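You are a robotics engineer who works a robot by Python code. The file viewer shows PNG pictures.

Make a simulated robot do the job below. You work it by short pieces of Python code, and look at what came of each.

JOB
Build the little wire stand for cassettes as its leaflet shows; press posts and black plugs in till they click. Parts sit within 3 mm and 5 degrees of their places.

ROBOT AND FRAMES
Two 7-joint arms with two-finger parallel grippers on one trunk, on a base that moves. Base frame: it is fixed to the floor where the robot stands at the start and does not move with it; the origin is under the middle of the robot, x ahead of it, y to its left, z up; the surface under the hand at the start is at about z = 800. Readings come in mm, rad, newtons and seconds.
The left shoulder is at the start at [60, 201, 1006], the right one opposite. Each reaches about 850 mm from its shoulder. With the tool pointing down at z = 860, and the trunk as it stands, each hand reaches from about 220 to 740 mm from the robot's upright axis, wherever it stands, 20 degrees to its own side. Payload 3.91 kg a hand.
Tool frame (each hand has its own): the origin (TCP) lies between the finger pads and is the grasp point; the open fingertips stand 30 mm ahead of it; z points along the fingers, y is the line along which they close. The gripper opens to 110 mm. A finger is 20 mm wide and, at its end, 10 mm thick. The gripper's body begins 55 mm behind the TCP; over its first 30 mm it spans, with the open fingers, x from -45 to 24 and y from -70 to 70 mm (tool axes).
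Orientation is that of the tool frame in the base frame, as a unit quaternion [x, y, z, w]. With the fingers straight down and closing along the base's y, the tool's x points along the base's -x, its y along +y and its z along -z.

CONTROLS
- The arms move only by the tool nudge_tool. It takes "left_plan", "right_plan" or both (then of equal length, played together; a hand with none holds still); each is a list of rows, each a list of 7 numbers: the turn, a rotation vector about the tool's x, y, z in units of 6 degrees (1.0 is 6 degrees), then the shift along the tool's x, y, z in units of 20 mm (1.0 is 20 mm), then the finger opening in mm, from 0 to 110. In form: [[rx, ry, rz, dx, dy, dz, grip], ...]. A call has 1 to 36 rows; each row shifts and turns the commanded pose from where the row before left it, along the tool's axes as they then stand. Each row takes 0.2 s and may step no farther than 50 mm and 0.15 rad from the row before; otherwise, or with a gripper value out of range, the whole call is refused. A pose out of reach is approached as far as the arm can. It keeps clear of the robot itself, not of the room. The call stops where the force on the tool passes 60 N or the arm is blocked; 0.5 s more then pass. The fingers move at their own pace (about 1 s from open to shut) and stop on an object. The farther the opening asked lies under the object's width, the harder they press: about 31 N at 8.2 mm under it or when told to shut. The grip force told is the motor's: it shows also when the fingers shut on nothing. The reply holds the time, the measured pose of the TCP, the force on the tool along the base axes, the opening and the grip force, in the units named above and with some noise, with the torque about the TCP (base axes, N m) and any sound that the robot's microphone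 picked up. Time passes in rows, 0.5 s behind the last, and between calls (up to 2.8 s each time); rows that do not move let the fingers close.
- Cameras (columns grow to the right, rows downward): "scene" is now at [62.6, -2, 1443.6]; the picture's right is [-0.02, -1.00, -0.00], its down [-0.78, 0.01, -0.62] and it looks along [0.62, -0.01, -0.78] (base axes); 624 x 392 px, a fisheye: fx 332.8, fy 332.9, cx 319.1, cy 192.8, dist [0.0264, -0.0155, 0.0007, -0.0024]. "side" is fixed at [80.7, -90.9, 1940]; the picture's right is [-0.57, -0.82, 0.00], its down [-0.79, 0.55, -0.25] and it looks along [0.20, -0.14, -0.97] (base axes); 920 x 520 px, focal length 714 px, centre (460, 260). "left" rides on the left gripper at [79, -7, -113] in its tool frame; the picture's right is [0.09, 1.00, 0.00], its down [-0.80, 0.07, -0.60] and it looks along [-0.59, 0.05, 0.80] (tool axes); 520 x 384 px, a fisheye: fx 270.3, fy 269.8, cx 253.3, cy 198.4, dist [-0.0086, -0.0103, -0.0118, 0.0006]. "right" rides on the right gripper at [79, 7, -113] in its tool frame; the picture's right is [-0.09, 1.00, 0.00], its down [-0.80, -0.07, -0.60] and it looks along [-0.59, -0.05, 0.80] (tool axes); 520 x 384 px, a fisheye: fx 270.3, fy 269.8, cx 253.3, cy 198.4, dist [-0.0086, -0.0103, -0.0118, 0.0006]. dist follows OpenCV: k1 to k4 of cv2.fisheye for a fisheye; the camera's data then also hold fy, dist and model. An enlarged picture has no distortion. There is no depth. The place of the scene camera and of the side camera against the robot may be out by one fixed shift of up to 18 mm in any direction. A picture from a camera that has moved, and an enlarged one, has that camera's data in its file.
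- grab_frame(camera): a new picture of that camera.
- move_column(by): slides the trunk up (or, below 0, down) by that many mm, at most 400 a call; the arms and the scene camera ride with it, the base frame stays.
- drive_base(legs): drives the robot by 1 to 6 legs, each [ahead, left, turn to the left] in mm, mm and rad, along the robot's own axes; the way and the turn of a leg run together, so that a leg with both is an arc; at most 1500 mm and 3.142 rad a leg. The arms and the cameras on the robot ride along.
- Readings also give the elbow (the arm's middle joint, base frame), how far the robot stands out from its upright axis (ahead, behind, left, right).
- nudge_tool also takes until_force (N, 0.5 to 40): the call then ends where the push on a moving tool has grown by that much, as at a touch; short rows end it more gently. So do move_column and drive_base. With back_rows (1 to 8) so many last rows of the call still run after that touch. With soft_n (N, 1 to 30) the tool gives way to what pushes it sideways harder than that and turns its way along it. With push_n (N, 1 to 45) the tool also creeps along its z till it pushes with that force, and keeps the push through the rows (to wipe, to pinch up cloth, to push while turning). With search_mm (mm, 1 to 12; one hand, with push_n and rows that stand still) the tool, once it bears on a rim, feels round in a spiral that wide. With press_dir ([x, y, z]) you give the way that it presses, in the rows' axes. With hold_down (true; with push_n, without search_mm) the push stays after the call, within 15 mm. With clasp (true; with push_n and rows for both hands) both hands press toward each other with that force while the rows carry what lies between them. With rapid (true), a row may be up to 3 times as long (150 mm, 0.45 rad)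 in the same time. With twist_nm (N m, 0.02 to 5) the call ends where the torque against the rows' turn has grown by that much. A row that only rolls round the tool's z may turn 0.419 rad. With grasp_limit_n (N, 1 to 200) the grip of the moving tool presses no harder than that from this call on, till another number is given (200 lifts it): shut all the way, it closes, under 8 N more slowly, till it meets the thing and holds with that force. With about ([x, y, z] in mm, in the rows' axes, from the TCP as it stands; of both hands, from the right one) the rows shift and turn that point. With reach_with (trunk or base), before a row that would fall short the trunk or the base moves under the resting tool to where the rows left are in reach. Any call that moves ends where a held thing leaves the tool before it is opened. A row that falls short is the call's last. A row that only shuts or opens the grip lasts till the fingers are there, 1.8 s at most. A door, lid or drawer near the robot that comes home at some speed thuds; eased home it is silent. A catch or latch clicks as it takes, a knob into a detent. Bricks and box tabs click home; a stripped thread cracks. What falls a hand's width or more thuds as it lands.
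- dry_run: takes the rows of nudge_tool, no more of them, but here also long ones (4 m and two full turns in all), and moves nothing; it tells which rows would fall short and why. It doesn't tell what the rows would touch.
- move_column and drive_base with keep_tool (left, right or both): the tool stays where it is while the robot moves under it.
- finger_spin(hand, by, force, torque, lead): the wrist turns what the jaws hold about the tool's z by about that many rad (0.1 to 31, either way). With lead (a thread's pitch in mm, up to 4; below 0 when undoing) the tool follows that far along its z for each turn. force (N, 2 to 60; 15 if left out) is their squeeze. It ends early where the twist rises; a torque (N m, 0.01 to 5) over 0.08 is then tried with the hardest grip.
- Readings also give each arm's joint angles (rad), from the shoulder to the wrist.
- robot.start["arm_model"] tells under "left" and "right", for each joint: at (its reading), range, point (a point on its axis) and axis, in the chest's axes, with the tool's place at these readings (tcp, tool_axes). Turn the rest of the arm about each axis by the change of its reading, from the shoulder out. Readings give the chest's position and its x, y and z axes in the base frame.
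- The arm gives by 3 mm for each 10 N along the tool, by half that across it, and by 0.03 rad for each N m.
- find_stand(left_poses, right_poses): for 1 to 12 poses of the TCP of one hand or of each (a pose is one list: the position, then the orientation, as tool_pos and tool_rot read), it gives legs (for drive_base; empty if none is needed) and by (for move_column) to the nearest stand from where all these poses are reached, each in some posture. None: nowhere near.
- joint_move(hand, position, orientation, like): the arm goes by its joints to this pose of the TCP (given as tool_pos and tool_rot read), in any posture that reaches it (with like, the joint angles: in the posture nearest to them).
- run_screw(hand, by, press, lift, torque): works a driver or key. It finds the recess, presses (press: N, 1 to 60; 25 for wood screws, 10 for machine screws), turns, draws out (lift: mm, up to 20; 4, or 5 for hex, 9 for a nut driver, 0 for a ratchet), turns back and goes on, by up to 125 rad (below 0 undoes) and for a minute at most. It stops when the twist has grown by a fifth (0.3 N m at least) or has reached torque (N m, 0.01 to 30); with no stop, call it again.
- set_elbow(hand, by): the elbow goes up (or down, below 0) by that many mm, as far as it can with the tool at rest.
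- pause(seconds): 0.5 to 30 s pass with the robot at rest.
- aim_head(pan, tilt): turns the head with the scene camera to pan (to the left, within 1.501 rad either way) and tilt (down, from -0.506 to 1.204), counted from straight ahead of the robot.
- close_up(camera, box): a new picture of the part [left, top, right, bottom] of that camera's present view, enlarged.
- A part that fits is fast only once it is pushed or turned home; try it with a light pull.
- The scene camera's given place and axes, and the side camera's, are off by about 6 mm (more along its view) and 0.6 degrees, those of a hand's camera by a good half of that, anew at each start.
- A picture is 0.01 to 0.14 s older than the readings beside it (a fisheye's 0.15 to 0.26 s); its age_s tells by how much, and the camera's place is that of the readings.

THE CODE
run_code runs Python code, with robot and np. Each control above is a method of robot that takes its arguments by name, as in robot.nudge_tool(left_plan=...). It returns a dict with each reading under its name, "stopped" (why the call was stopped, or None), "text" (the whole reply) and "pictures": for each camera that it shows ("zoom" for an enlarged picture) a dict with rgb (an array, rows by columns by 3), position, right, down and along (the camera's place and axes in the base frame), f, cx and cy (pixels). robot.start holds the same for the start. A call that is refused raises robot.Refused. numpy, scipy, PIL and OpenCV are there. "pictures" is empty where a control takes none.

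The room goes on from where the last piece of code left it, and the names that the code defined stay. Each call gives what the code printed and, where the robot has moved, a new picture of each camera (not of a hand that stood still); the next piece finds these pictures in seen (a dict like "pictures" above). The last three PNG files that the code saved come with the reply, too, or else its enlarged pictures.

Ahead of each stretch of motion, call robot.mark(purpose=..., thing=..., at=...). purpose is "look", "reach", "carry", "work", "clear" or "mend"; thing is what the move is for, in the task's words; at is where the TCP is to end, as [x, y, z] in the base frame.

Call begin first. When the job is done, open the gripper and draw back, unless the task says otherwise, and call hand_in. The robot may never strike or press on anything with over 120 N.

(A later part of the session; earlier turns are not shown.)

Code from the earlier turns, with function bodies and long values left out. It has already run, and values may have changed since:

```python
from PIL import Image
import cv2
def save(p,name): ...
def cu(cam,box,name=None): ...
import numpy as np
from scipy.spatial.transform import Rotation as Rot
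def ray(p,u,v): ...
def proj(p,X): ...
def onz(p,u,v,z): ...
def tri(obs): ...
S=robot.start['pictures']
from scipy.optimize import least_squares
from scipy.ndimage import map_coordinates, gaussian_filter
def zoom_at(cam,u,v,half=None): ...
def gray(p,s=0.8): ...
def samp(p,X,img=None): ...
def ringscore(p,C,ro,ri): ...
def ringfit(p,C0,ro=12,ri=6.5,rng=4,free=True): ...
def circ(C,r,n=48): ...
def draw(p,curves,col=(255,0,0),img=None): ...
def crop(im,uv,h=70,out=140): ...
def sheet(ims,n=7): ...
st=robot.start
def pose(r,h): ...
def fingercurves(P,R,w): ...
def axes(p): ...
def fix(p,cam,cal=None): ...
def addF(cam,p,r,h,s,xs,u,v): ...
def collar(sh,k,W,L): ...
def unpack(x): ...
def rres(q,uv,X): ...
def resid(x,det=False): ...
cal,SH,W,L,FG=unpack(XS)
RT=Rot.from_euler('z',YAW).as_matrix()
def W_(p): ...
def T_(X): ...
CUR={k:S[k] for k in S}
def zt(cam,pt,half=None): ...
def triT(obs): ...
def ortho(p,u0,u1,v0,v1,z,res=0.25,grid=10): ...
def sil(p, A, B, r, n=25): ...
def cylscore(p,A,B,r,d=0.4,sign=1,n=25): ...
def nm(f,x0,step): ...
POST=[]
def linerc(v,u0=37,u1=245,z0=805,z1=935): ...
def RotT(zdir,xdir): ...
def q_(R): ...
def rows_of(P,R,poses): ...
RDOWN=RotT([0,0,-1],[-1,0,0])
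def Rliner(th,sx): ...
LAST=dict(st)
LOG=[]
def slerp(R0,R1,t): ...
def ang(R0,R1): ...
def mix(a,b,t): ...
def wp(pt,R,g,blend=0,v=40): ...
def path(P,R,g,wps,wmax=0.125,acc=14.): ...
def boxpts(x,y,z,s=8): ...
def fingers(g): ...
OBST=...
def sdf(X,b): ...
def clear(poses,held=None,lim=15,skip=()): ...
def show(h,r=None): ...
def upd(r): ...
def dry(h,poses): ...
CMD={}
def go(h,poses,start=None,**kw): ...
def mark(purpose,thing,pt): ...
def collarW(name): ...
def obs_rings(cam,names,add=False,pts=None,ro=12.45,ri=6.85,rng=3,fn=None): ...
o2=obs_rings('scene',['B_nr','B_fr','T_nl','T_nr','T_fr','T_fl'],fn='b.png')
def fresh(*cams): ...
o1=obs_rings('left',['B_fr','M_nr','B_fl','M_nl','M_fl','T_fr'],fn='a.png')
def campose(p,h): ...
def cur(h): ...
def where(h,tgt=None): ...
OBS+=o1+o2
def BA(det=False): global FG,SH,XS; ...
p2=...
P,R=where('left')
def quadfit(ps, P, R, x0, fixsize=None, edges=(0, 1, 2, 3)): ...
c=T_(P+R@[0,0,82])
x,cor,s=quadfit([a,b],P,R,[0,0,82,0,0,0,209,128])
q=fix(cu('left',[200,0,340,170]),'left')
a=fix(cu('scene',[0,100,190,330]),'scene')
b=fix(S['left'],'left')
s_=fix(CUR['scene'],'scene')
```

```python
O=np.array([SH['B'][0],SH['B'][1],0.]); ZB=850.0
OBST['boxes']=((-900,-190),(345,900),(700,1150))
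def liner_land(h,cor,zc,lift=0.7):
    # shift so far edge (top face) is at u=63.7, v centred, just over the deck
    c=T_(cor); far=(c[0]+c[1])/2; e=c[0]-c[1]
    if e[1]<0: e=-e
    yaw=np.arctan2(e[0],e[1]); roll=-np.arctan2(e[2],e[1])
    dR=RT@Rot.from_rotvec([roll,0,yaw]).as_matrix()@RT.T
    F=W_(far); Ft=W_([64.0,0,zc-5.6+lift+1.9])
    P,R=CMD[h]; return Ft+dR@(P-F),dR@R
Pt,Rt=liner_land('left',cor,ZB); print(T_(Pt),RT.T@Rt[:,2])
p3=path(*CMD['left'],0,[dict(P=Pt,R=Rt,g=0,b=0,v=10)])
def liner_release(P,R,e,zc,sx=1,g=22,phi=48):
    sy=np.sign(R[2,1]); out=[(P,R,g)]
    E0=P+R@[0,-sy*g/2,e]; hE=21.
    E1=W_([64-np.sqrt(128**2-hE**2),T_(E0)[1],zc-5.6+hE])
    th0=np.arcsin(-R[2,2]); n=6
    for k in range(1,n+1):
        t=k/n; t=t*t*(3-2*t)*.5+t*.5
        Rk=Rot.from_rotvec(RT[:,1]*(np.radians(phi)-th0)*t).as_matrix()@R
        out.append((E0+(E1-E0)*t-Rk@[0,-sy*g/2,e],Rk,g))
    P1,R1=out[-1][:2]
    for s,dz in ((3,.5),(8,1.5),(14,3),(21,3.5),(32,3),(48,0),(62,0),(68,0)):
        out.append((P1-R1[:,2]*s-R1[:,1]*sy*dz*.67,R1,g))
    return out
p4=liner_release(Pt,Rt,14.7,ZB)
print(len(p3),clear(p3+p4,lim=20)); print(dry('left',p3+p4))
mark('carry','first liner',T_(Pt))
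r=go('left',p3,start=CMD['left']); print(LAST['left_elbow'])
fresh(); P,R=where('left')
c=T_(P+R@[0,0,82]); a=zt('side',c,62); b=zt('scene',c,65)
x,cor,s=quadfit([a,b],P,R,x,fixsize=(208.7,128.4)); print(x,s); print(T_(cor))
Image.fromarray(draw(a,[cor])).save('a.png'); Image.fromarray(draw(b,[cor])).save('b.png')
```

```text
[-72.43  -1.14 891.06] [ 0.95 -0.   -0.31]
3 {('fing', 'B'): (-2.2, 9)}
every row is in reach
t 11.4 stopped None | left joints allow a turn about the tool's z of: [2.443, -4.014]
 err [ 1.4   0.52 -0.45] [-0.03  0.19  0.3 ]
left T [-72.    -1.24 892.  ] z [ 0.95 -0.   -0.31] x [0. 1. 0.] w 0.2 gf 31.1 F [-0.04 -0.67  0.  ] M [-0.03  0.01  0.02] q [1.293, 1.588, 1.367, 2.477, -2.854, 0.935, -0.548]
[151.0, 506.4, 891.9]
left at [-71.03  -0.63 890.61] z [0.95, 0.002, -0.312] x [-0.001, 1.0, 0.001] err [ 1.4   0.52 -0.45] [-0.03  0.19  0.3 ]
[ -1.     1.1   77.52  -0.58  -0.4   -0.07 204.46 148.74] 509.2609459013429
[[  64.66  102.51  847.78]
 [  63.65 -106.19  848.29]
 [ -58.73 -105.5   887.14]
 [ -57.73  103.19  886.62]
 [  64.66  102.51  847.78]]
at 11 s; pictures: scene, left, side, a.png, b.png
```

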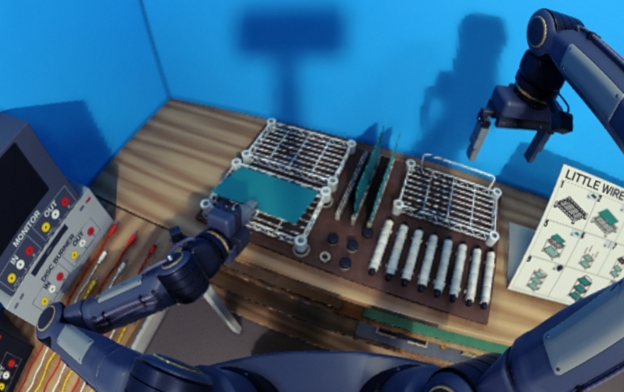

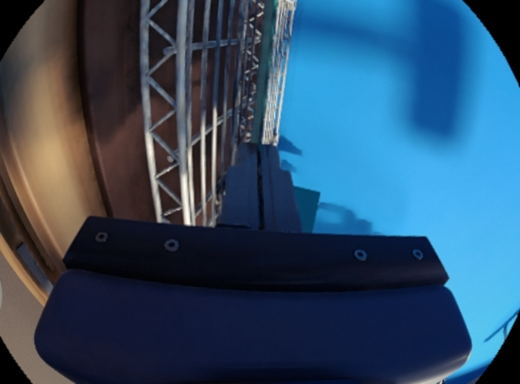

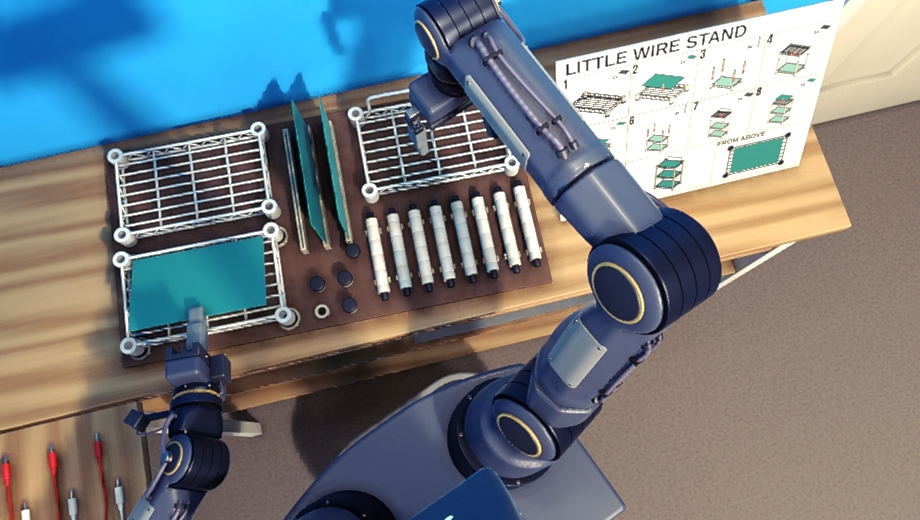

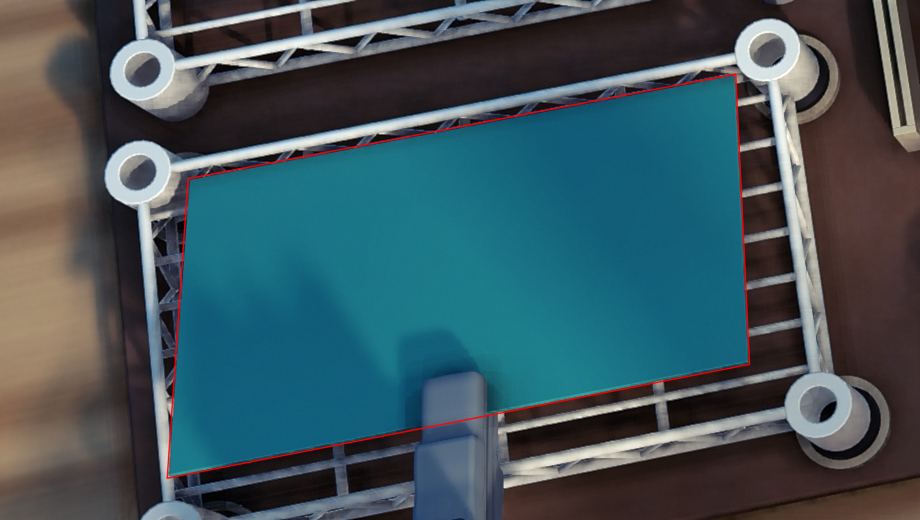

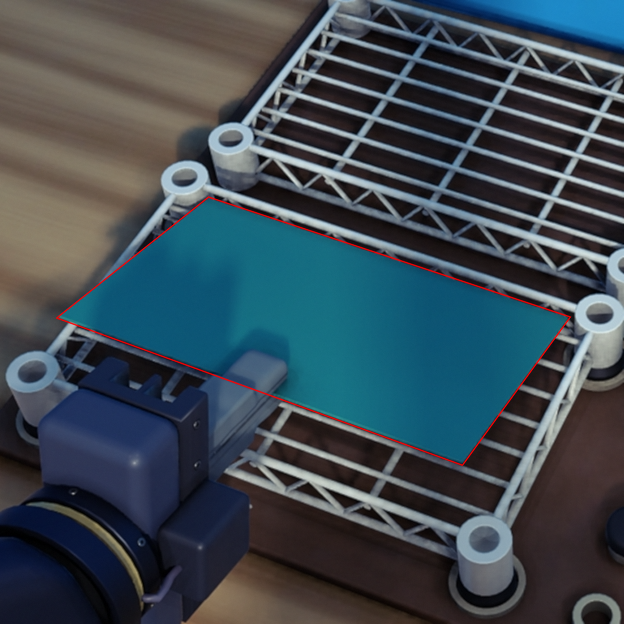

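```python
def fk(h,q,r=None):
    r=r or LAST; am=st['arm_model'][h]; Rr=np.eye(3); t=np.zeros(3); pts=[]
    for a,p,ax,qi in zip(am['at'],am['point'],am['axis'],q):
        p=np.array(p); ax=np.array(ax)/np.linalg.norm(ax); pts.append(Rr@p+t)
        Ri=Rot.from_rotvec(ax*(qi-a)).as_matrix(); t=Rr@(p-Ri@p)+t; Rr=Rr@Ri
    C=np.array(r['chest axes']).T; c=np.array(r['chest position'])
    return C@(Rr@np.array(am['tcp'])+t)+c, C@Rr@np.array(am['tool_axes']).T, np.array(pts)@C.T+c
def ik(h,P,R,q0,r=None,w=3.):
    rg=np.array(st['arm_model'][h]['range']); q0=np.clip(q0,rg[:,0]+1e-3,rg[:,1]-1e-3)
    def f(q):
        p,Rq,_=fk(h,q,r); return np.r_[p-P,300*Rot.from_matrix(Rq@R.T).as_rotvec(),w*(q-q0)]
    s=least_squares(f,q0,bounds=(rg[:,0],rg[:,1])); return s.x,np.linalg.norm(s.fun[:6])
def sim(h,poses,q=None,every=2,r=None):
    q=np.array(LAST[h+'_joint angles']) if q is None else q
    for k,(P,R,g) in enumerate(poses):
        q,e=ik(h,P,R,q,r)
        if k%every==0 or k==len(poses)-1: print(k,q,round(e,1),'elbow',T_(fk(h,q,r)[2][3]).round())
    return q
print(fk('left',LAST['left_joint angles'])[0],LAST['left_tool_pos'])
sim('left',p4)
where('right',pose(st,'right')); print(LAST['right_tool_pos'],LAST['right_tool_rot'],LAST['chest position'])
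o=obs_rings('right',['T_nl','T_nr','T_fl','T_fr'])
o=obs_rings('scene',['B_nr','B_fr','B_nl','T_nl','T_nr'])
o=obs_rings('side',['B_nr','B_fr','B_nl','B_fl'])
```

```text
[445.03 145.17 893.82] [446.9, 143.1, 892.0]
0 [ 1.29  1.61  1.36  2.47 -2.86  0.93 -0.56] 0.0 elbow [-484.  213.  885.]
2 [ 1.19  1.47  1.42  2.45 -2.62  1.03 -0.54] 0.0 elbow [-458.  229.  932.]
4 [ 1.08  1.33  1.48  2.37 -2.28  1.12 -0.57] 0.0 elbow [-427.  236.  984.]
6 [ 1.    1.26  1.5   2.29 -2.06  1.18 -0.62] 0.0 elbow [-405.  235. 1011.]
8 [ 1.01  1.25  1.52  2.3  -2.04  1.19 -0.62] 0.0 elbow [-410.  235. 1015.]
10 [ 1.03  1.23  1.56  2.33 -2.    1.2  -0.62] 0.0 elbow [-419.  236. 1021.]
12 [ 1.07  1.17  1.66  2.36 -1.91  1.22 -0.63] 0.0 elbow [-434.  236. 1036.]
14 [ 1.11  1.14  1.73  2.39 -1.83  1.23 -0.64] 0.0 elbow [-447.  236. 1046.]
right at [  83.34 -433.06 1107.37] z [0.0, -0.003, -1.0] x [-0.918, -0.397, 0.001] err [-0.11 -0.97 -0.13] [-0.17 -0.03 -0.02]
[420.8, -313.8, 1108.6] [-0.001, 1.0, 0.0, 0.0] [1.3, 0.2, 1007.7]
right T_nl d [ 0.27 -3.03  0.  ] at [ 109.18 -287.81  838.23] 18.7
right T_nr d [ 0.22 -2.21  0.  ] at [ 108.96 -526.99  838.23] 21.1
right T_fl d [-0.23 -3.02  0.  ] at [ 248.68 -287.89  838.23] 17.7
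right T_fr d [-0.23 -2.26  0.  ] at [ 248.52 -527.14  838.23] 18.6
scene B_nr d [0.16 0.2  0.  ] at [ -69.89 -119.77  850.08] 14.8
scene B_fr d [-0.04  0.19  0.  ] at [  69.91 -119.83  850.08] 16.1
scene B_nl d [0.31 0.08 0.  ] at [-69.65 120.11 850.08] 13.8
scene T_nl d [ 0.12 -0.18  0.  ] at [ 109.03 -284.96  838.23] 16.8
scene T_nr d [0.14 0.1  0.  ] at [ 108.88 -524.68  838.23] 17.3
side B_nr d [0.15 0.22 0.  ] at [ -69.9  -119.75  850.08] 17.0
side B_fr d [-0.09  0.14  0.  ] at [  69.86 -119.89  850.08] 19.8
side B_nl d [ 0.1  -0.13  0.  ] at [-69.85 119.9  850.08] 15.9
side B_fl d [-0.1  -0.18  0.  ] at [ 69.94 119.8  850.08] 19.6
at 11 s; pictures: 201_zoom.png, 202_zoom.png, 203_zoom.png
```

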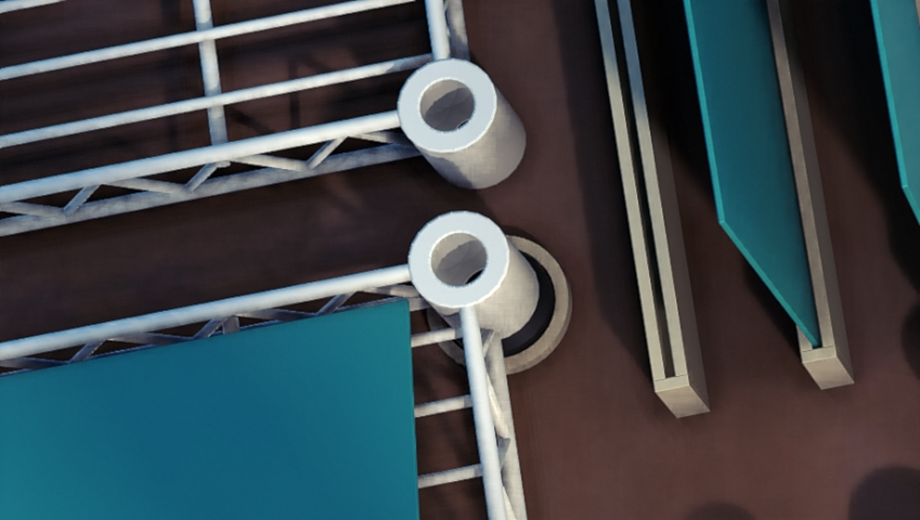

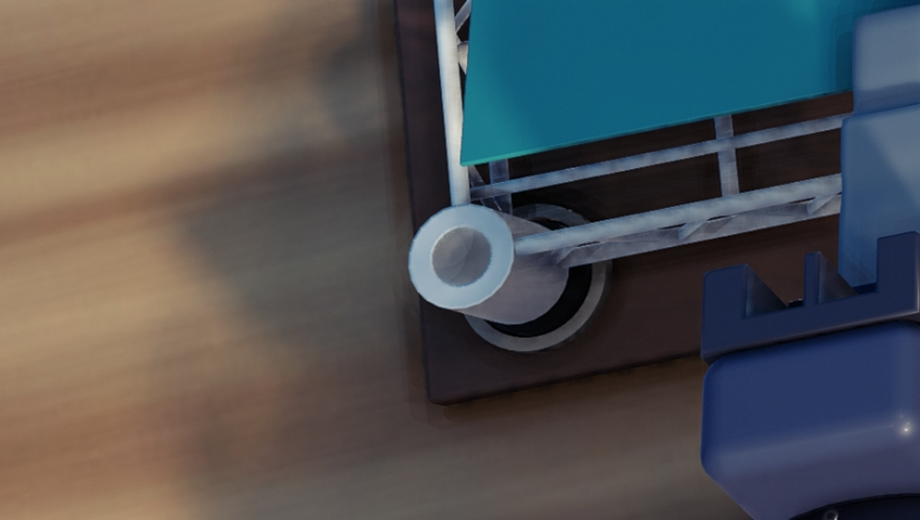

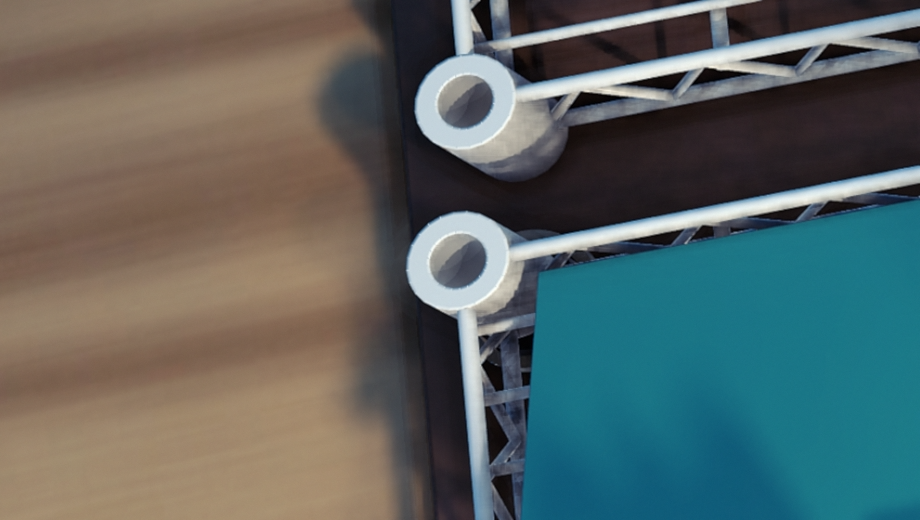

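```python
def pnp(obs,pts=None,sp=2.,sr=.006):
    q=obs[0]['p']; A=np.stack([q['right'],q['down'],q['along']],1); pos=np.array(q['position'])
    def mk(p,x):
        B=Rot.from_rotvec(x[3:]).as_matrix()@A; d=dict(p); d['position']=pos+x[:3]; d['right'],d['down'],d['along']=B.T; return d
    def f(x): return np.r_[np.concatenate([rres(mk(o['p'],x),o['uv'],collarW(o['name']) if pts is None else W_(pts[o['name']]))/.1 for o in obs]),x[:3]/sp,x[3:]/sr]
    s=least_squares(f,np.zeros(6),x_scale=[1,1,1,.003,.003,.003]); return s.x,np.abs(s.fun[:-6]).max()*.1
o=obs_rings('right',['T_nl','T_nr','T_fl','T_fr','B_nr','B_nl'],rng=5)
for a in o:
    for b in OBS:
        if b['cam']=='right' and b['name']==a['name']:
            f=lambda o:np.array([(o['uv'][0]-o['p']['cx'])/o['p']['f'],(o['uv'][1]-o['p']['cy'])/o['p']['f']])
            print(a['name'],(f(a)-f(b))*1000,'mrad')
for l in LOG: print(l['time_s'],l['right_tool_pos'],l['right_tool_rot'],l['right_joint angles'],l['chest position'],l['chest axes'][2],l['robot x, y, heading'])
for p in (S['right'],seen.get('right',CUR['right']),CUR['right'],S['scene'],CUR['scene']): print(p['position'].tolist(),p['along'].tolist(),p['right'].tolist())
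```

```text
right T_nl d [ 0.27 -3.02  0.  ] at [ 109.18 -287.8   838.23] 18.5
right T_nr d [ 0.21 -2.21  0.  ] at [ 108.96 -526.99  838.23] 20.6
right T_fl d [-0.23 -3.02  0.  ] at [ 248.68 -287.9   838.23] 17.4
right T_fr d [-0.23 -2.27  0.  ] at [ 248.52 -527.14  838.23] 18.2
right B_nr d [ 0.79 -3.72  0.  ] at [ -69.26 -123.69  850.08] 11.1
right B_nl d [ 1.19 -5.31  0.  ] at [-68.77 114.72 850.08] 8.5
T_nl [-2.09 -0.31] mrad
T_nr [-1.84 -0.6 ] mrad
T_fl [-1.54 -0.22] mrad
T_fr [-1.45 -0.67] mrad
B_nr [-3.19  0.23] mrad
B_nl [-3.68  0.78] mrad
3.6 [419.7, -314.2, 1107.8] [-0.001, 1.0, 0.001, 0.0] [-0.164, 0.138, -0.19, 1.454, -0.323, 1.545, -0.016] [2.1, -0.7, 1005.6] [0.002, -0.001, 1.0] [-0.1, 2.4, 0.005]
10.3 [420.8, -313.9, 1108.7] [-0.001, 1.0, 0.0, 0.0] [-0.161, 0.141, -0.187, 1.454, -0.323, 1.541, -0.016] [0.4, -0.2, 1005.6] [0.0014, 0.0002, 1.0] [-0.1, 2.4, 0.005]
11.4 [420.8, -313.8, 1108.6] [-0.001, 1.0, 0.0, 0.0] [-0.161, 0.141, -0.187, 1.457, -0.323, 1.539, -0.016] [1.3, 0.2, 1007.7] [0.0014, 0.0002, 1.0] [-0.1, 2.4, 0.005]
[343.1, -307.1, 1221.5] [0.5916, -0.0501, -0.8047] [0.0884, 0.9961, 0.003]
[342.7, -307.6, 1221.4] [0.591, -0.0526, -0.8049] [0.0887, 0.996, 0.0001]
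[342.7, -307.6, 1221.4] [0.591, -0.0526, -0.8049] [0.0887, 0.996, 0.0001]
[62.6, -2.0, 1443.6] [0.6199, -0.0104, -0.7846] [-0.0172, -0.9999, -0.0003]
[62.3, -1.2, 1444.9] [0.6201, -0.0108, -0.7845] [-0.0172, -0.9999, 0.0002]
at 11 s; pictures: 207_zoom.png, 208_zoom.png, 209_zoom.png
```

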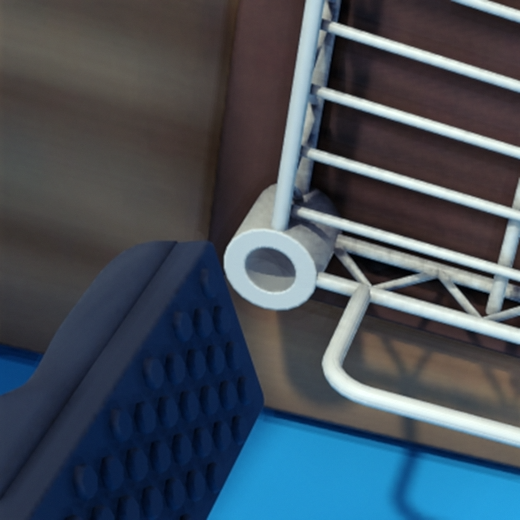

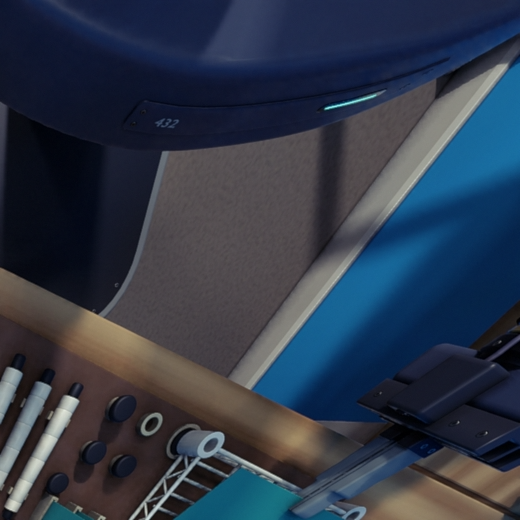

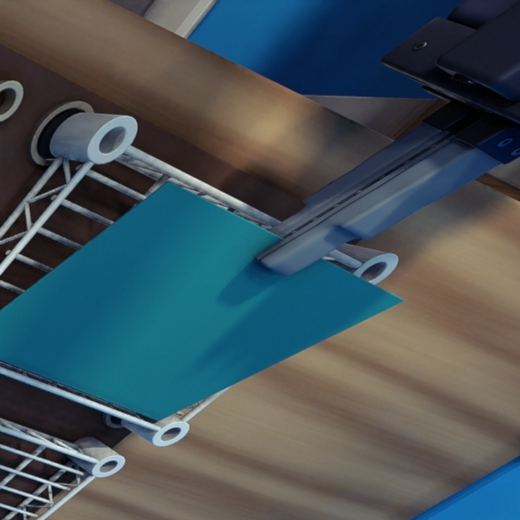

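```python
OBS=[o for o in OBS if not any(o is a for a in o1+o2)]
_res0=resid
def resid(x,det=False): return np.r_[_res0(x,det),(x[35]-140)/.03,(x[36]-240)/.03,(x[27]-850.2)/.4]
BA(); O=np.array([SH['B'][0],SH['B'][1],0.]); YAW=SH['B'][2]; RT=Rot.from_euler('z',YAW).as_matrix(); ZB=SH['B'][3]
P,R=cur('left'); a=fix(a if False else zt('side',[0,0,865],62),'side'); b=zt('scene',[0,0,865],65)
x,cor,s=quadfit([a,b],P,R,[-1,1.1,77.5,-.6,-.4,0,208.7,128.4],fixsize=(208.7,128.4)); print(T_(cor))
Pt,Rt=liner_land('left',cor,ZB); print((Pt-CMD['left'][0])@RT)
def liner_release(P,R,e,zc,Pa=None,g=22,phi=48,hE=22.):
    # P,R commanded; Pa: true TCP for this command
    sy=np.sign(R[2,1]); out=[(P,R,g)]; off=np.zeros(3) if Pa is None else Pa-P
    E0=P+R@[0,-sy*g/2,e]
    E1=W_([64-np.sqrt(128**2-hE**2),T_(E0+off)[1],zc-5.6+hE])-off
    th0=np.arcsin(-R[2,2]); n=6
    for k in range(1,n+1):
        t=k/n; t=t*t*(3-2*t)*.5+t*.5
        Rk=Rot.from_rotvec(RT[:,1]*(np.radians(phi)-th0)*t).as_matrix()@R
        out.append((E0+(E1-E0)*t-Rk@[0,-sy*g/2,e],Rk,g))
    P1,R1=out[-1][:2]
    for s,dz in ((3,.5),(8,1.5),(14,3),(21,3.5),(32,3),(48,0),(62,0),(68,0)):
        out.append((P1-R1[:,2]*s-R1[:,1]*sy*dz*.67,R1,g))
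    return out
near=W_([64-128*.953,0,ZB-5.6+.7+.95+128*.303]); Pa=near-Rt[:,2]*14.3; print('true-cmd',(Pa-Pt)@RT)
p4=[(Pt,Rt,0)]+liner_release(Pt,Rt,14.3,ZB,Pa)
mark('clear','first liner',T_(p4[-1][0]))
r=go('left',p4,start=CMD['left']); print(LAST['left_elbow'])
def liner_check(zc,fn=True):
    fresh('side','scene'); c=[0,0,zc-3.6]; a=zt('side',c,62); b=zt('scene',c,65)
    x,cor,s=quadfit([a,b],W_(c),Rliner(0,1),[0,0,0,0,0,0,208.7,128.4],fixsize=(208.7,128.4)); print('liner dv,dz,du,rot',x[:6],s); print(T_(cor[:4]))
    Image.fromarray(draw(a,[cor])).save('a.png'); Image.fromarray(draw(b,[cor])).save('b.png')
liner_check(ZB)
```

```text
scene [-7.36  1.8  -1.37] [-0.26  0.3  -0.36]
side [-4.74  2.78 -3.8 ] [ 0.24 -0.32  0.03]
left [-3.65  1.71  6.14] [-0.    0.14  0.04]
right [ 1.69 -2.05 -0.05] [ 0.05  0.15 -0.55]
B [  0.11   0.44 849.93] 0.001
M [185.15   0.54 837.84] 0.003
T [ 179.31 -404.84  837.84] -0.03
139.99689680923595 239.99904889523788 [ 9.64  0.78 29.39] rms 0.4574612053356113
[[  64.64  102.54  847.96]
 [  63.78 -106.15  847.89]
 [ -58.64 -105.67  886.61]
 [ -57.79  103.03  886.68]
 [  64.64  102.54  847.96]]
[-0.21  1.26 -0.99]
true-cmd [ 1.17  0.32 -0.88]
t 15.3 stopped None | left joints allow a turn about the tool's z of: [2.443, -3.84]
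 err [-1.18 -1.53 -0.86] [ 0.04 -0.07  0.13]
left T [-110.28   -1.03  935.2 ] z [ 0.67  0.   -0.74] x [-0.  1.  0.] w 22.4 gf 0.0 F [-0.71 -0.63  0.6 ] M [ 0.   -0.03  0.  ] q [1.127, 1.086, 1.737, 2.393, -1.805, 1.187, -0.63]
[189.2, 508.6, 1064.7]
liner dv,dz,du,rot [ 1.38 -1.06  3.62 -0.69 -0.12  0.07] 531.7097179370276
[[  68.03  105.6   846.17]
 [  67.61 -103.1   845.92]
 [ -60.78 -102.84  844.37]
 [ -60.36  105.86  844.63]]
at 15 s; pictures: scene, left, side, a.png, b.png
```

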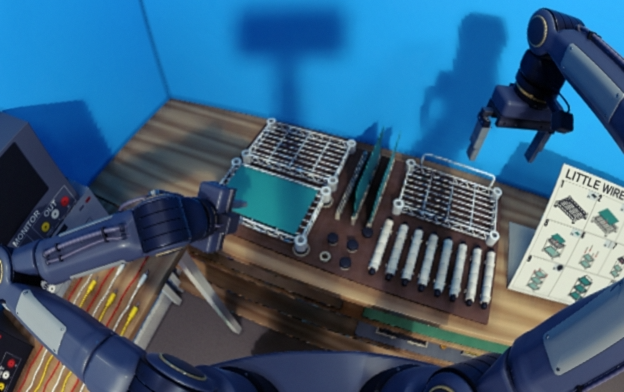

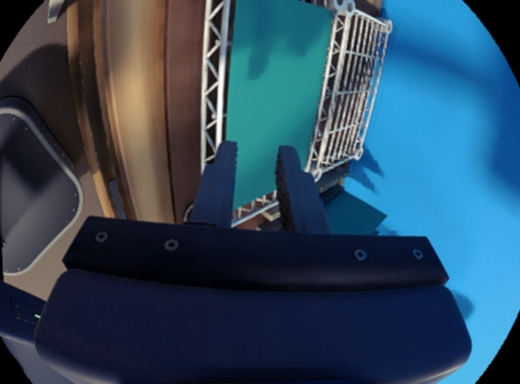

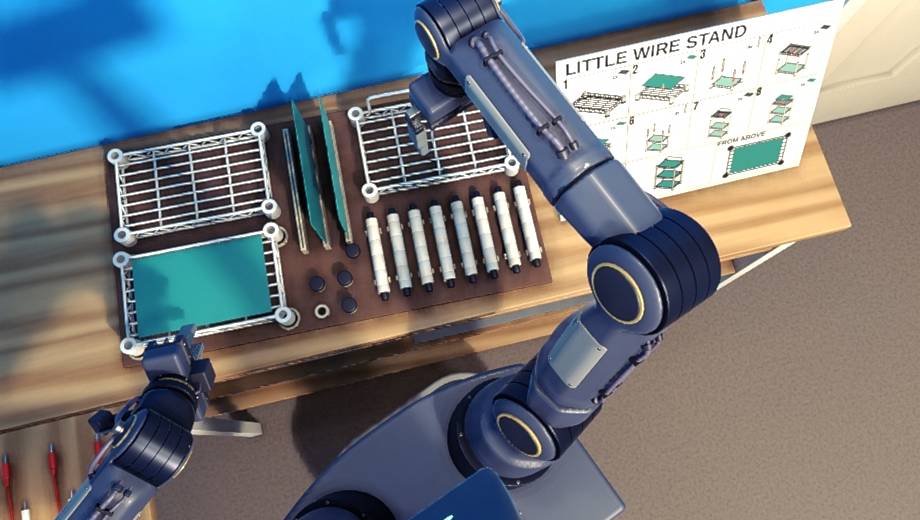

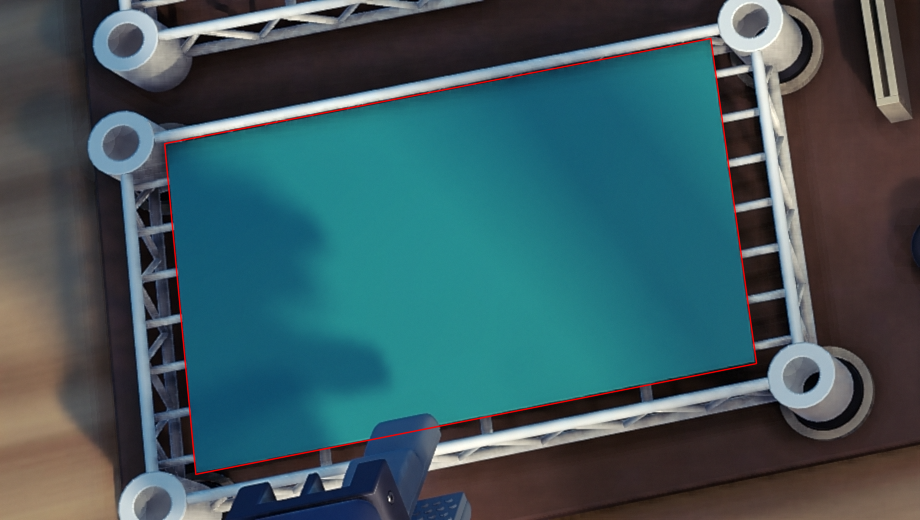

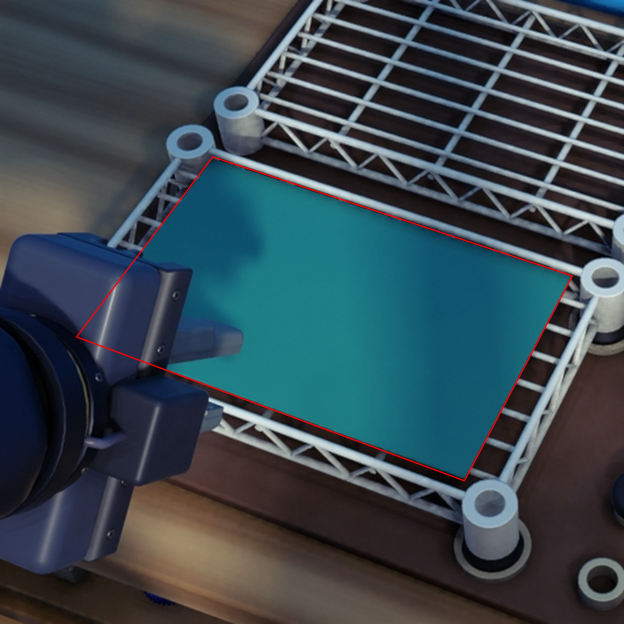

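```python
RV=RotT([0,0,-1],[0,1,0])
P,R=CMD['left']
pa=path(P,R,22,[wp([-20,0,915],slerp(R,RV,.9),0,25,35),wp([-10,0,882],RV,0,0,20)])
print(len(pa),clear(pa),dry('left',pa)); q=sim('left',pa,every=3)
mark('mend','first liner',[-10,0,876])
r=go('left',pa,start=CMD['left'])
P,R=CMD['left']
r=go('left',[(P-[0,0,k*2.],R,0) for k in range(1,6)],start=CMD['left'],until_force=3)
where('left')
```

```text
10 {('fing', 'B'): (2.5, 9)} every row is in reach
0 [ 1.09  1.08  1.72  2.36 -1.78  1.2  -0.64] 0.0 elbow [-445.  232. 1064.]
3 [ 0.84  1.06  1.58  2.08 -1.55  1.36 -0.77] 0.0 elbow [-374.  219. 1083.]
6 [ 0.57  1.13  1.42  1.71 -1.39  1.59 -0.92] 0.0 elbow [-296.  190. 1083.]
9 [ 0.49  1.21  1.33  1.57 -1.39  1.64 -0.97] 0.0 elbow [-266.  176. 1065.]
t 17.8 stopped None | left joints allow a turn about the tool's z of: [1.92, -5.585]
 err [-1.65 -1.15  0.91] [0.09 0.23 0.01]
left T [-11.43   0.49 883.  ] z [-0.  0. -1.] x [0. 1. 0.] w 0.2 gf 24.3 F [-0.41 -0.07  0.4 ] M [ 0.01 -0.02  0.01] q [0.49, 1.18, 1.304, 1.581, -1.36, 1.616, -0.972]
t 19.4 stopped stopped in row 5 (left hand): the force on the tool changed by as much as was asked; the commanded pose now lies on the row's line, as far along as the tool got | left joints allow a turn about the tool's z of: [1.92, -5.585] / stopped in row 5 (left hand): the force on the tool changed by as much as was asked; the commanded pose now lies on the row's line, as far along as the tool got
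 err [-1.32 -0.17  2.92] [ 0.16  0.09 -0.09]
left T [ -9.84   0.09 877.5 ] z [-0.  0. -1.] x [0. 1. 0.] w 0.2 gf 24.1 F [0.14 0.17 0.3 ] M [ 0.07 -0.    0.  ] q [0.494, 1.185, 1.292, 1.583, -1.367, 1.602, -0.974]
left at [-11.32  -0.17 874.92] z [-0.002, 0.003, -1.0] x [0.002, 1.0, 0.003] err [-1.32 -0.17  2.92] [ 0.16  0.09 -0.09]
at 19 s; pictures: scene, left, side
```

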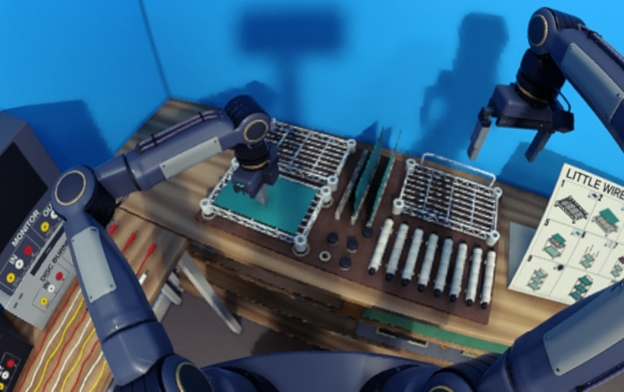

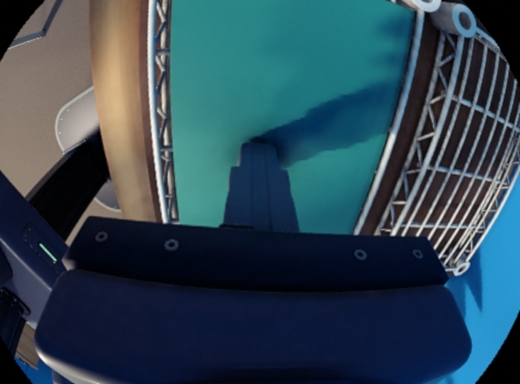

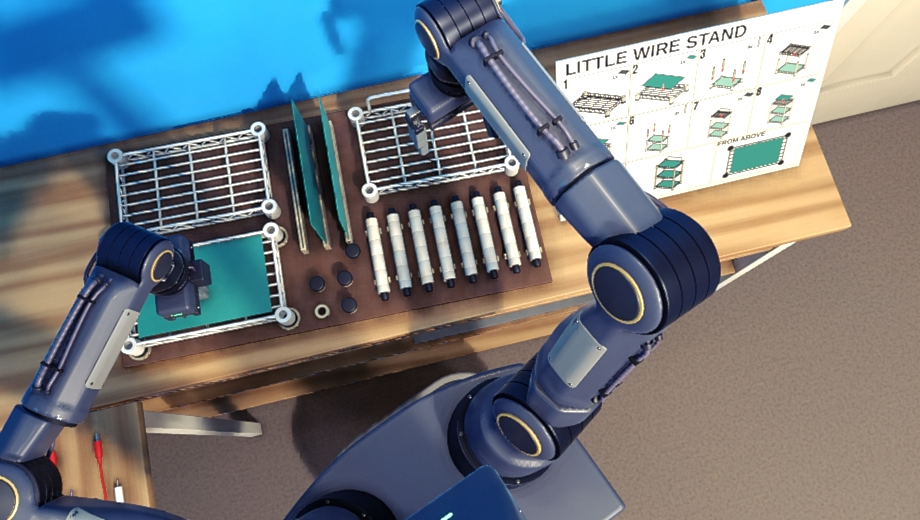

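```python
def rel(h,steps,g,R=None,**kw):
    # steps: list of table-frame shifts, relative to the commanded pose
    R=CMD[h][1] if R is None else R
    rows=[[0,0,0,*(R.T@RT@np.array(s,float)/20).tolist(),float(g)] for s in steps]
    r=robot.nudge_tool(**{h+'_plan':rows},**kw); upd(r); show(h)
    if not r['stopped']: CMD[h]=(CMD[h][0]+RT@np.sum(steps,0),CMD[h][1])
    return r
CMD['left']=(W_([-10,0,876.2]),RV)
r=rel('left',[[0,0,-1.4],[0,0,0],[-1.3,-.45,0],[-1.4,-.5,0],[-1.3,-.45,0]],0)
liner_check(ZB)
```

```text
t 20.6 stopped None | left joints allow a turn about the tool's z of: [1.92, -5.585]
left T [-13.29  -1.51 876.7 ] z [ 0.  0. -1.] x [-0.  1.  0.] w 0.2 gf 24.4 F [0.59 0.15 2.1 ] M [ 0.01 -0.01 -0.01] q [0.499, 1.18, 1.293, 1.602, -1.363, 1.597, -0.963]
liner dv,dz,du,rot [ 0.5  -0.69  0.74 -0.63 -0.12  0.  ] 440.8056612196078
[[  65.15  104.72  846.35]
 [  64.72 -103.98  846.34]
 [ -63.67 -103.72  844.93]
 [ -63.25  104.98  844.94]]
at 21 s; pictures: scene, left, side, a.png, b.png
```

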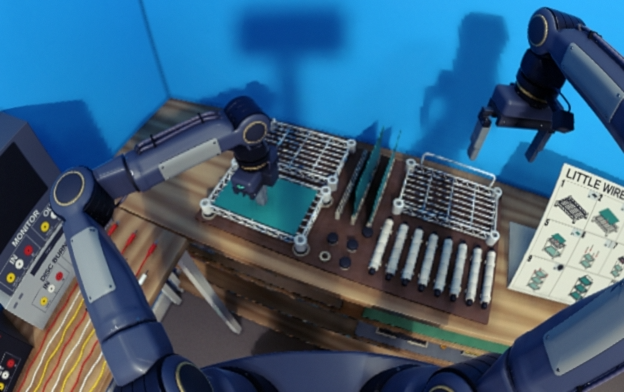

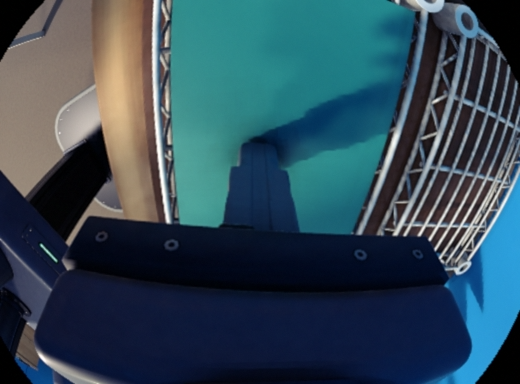

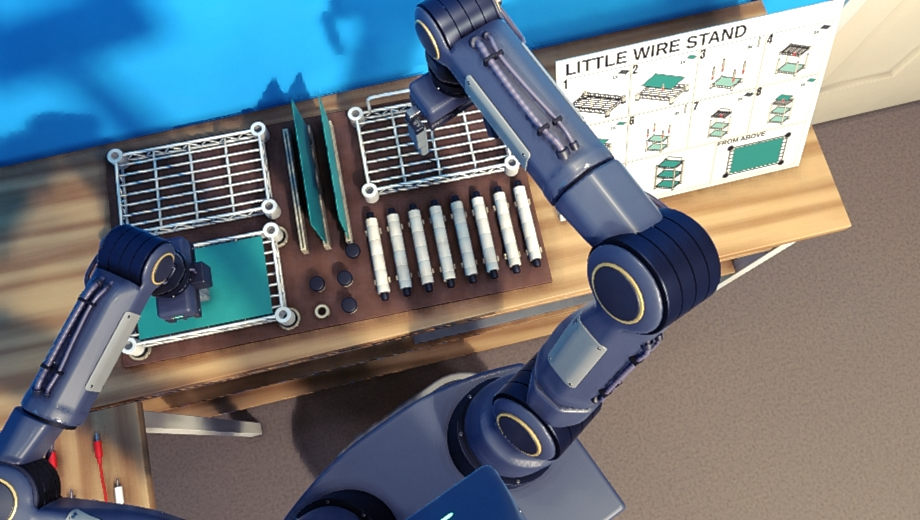

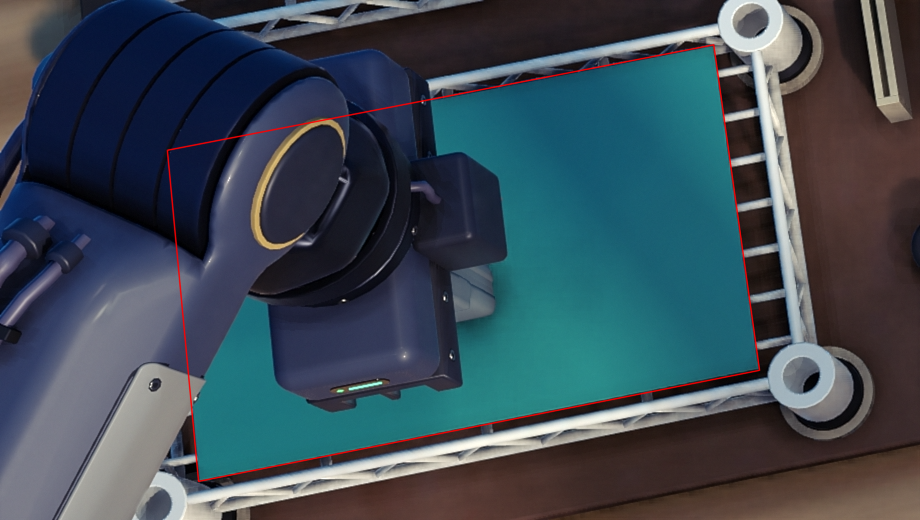

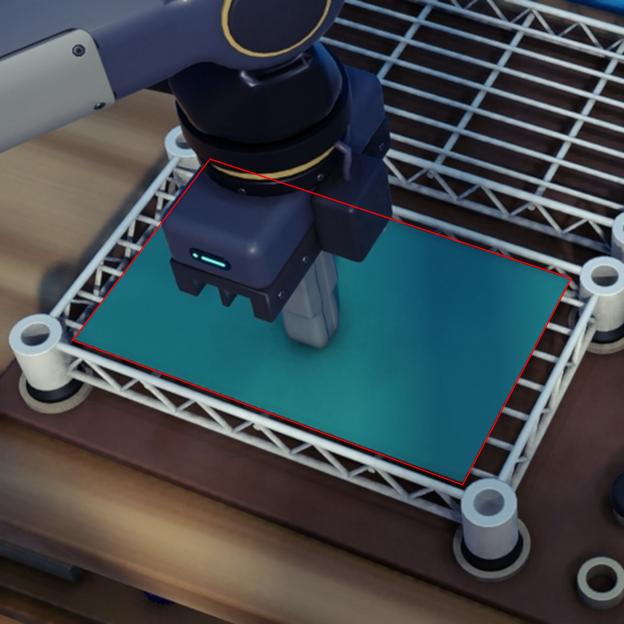

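```python
P,R=CMD['left']
pa=path(P,R,0,[wp([-14,0,925],RV,0,30,25),wp([30,250,1000],RV,44,0,40)])
print(clear(pa[1:]),dry('left',pa))
mark('clear','first liner',[30,250,1000])
r=go('left',pa,start=CMD['left'])
liner_check(ZB)
def circA(C,a,r,n=40):
    a=np.array(a,float)/np.linalg.norm(a); e1=np.cross(a,[.3,.5,.81]); e1/=np.linalg.norm(e1); e2=np.cross(a,e1)
    th=np.linspace(0,2*np.pi,n+1)[:,None]; return np.array(C)+r*(np.cos(th)*e1+np.sin(th)*e2)
def postcurves(C,a,hl=63.5,pl=13,rp=6.2):
    C=np.array(C);a=np.array(a); return [circA(C+a*s*hl,a,9.5) for s in(1,-1)]+[circA(C+a*s*(hl+pl),a,rp) for s in(1,-1)]
fresh()
ims=[]
for cam in ('side','scene','right'):
    row=[]
    for u in (-65,70):
        q=zt(cam,[u,-368,817.5],{'side':22,'scene':20,'right':22}[cam])
        im=draw(q,sum([postcurves(W_([3,POST[i][0],817.5]),RT[:,0]) for i in (2,3)],[]))
        row.append(crop(im,np.array(im.shape[1::-1])/2,min(im.shape[:2])/2,420))
    ims.append(np.vstack(row))
Image.fromarray(np.hstack(ims)).save('c.png')
```

```text
{} every row is in reach
t 23.3 stopped None | left joints allow a turn about the tool's z of: [1.047, -4.887]
 err [-2.06  0.51  0.17] [ 0.   -0.18 -0.15]
left T [  29.04  251.67 1001.2 ] z [ 0.01 -0.   -1.  ] x [ 0.  1. -0.] w 43.1 gf 0.1 F [-0.46  0.56  0.4 ] M [-0.05  0.01  0.01] q [0.36, 1.063, 1.162, 0.548, -1.326, 1.838, -1.918]
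liner dv,dz,du,rot [ 0.28 -1.52  0.48 -0.71 -0.06  0.22] 564.8049898075594
[[  64.77  104.57  846.02]
 [  64.57 -104.13  845.21]
 [ -63.82 -104.    843.6 ]
 [ -63.62  104.7   844.42]]
at 23 s; pictures: scene, left, side, a.png, b.png, c.png
```

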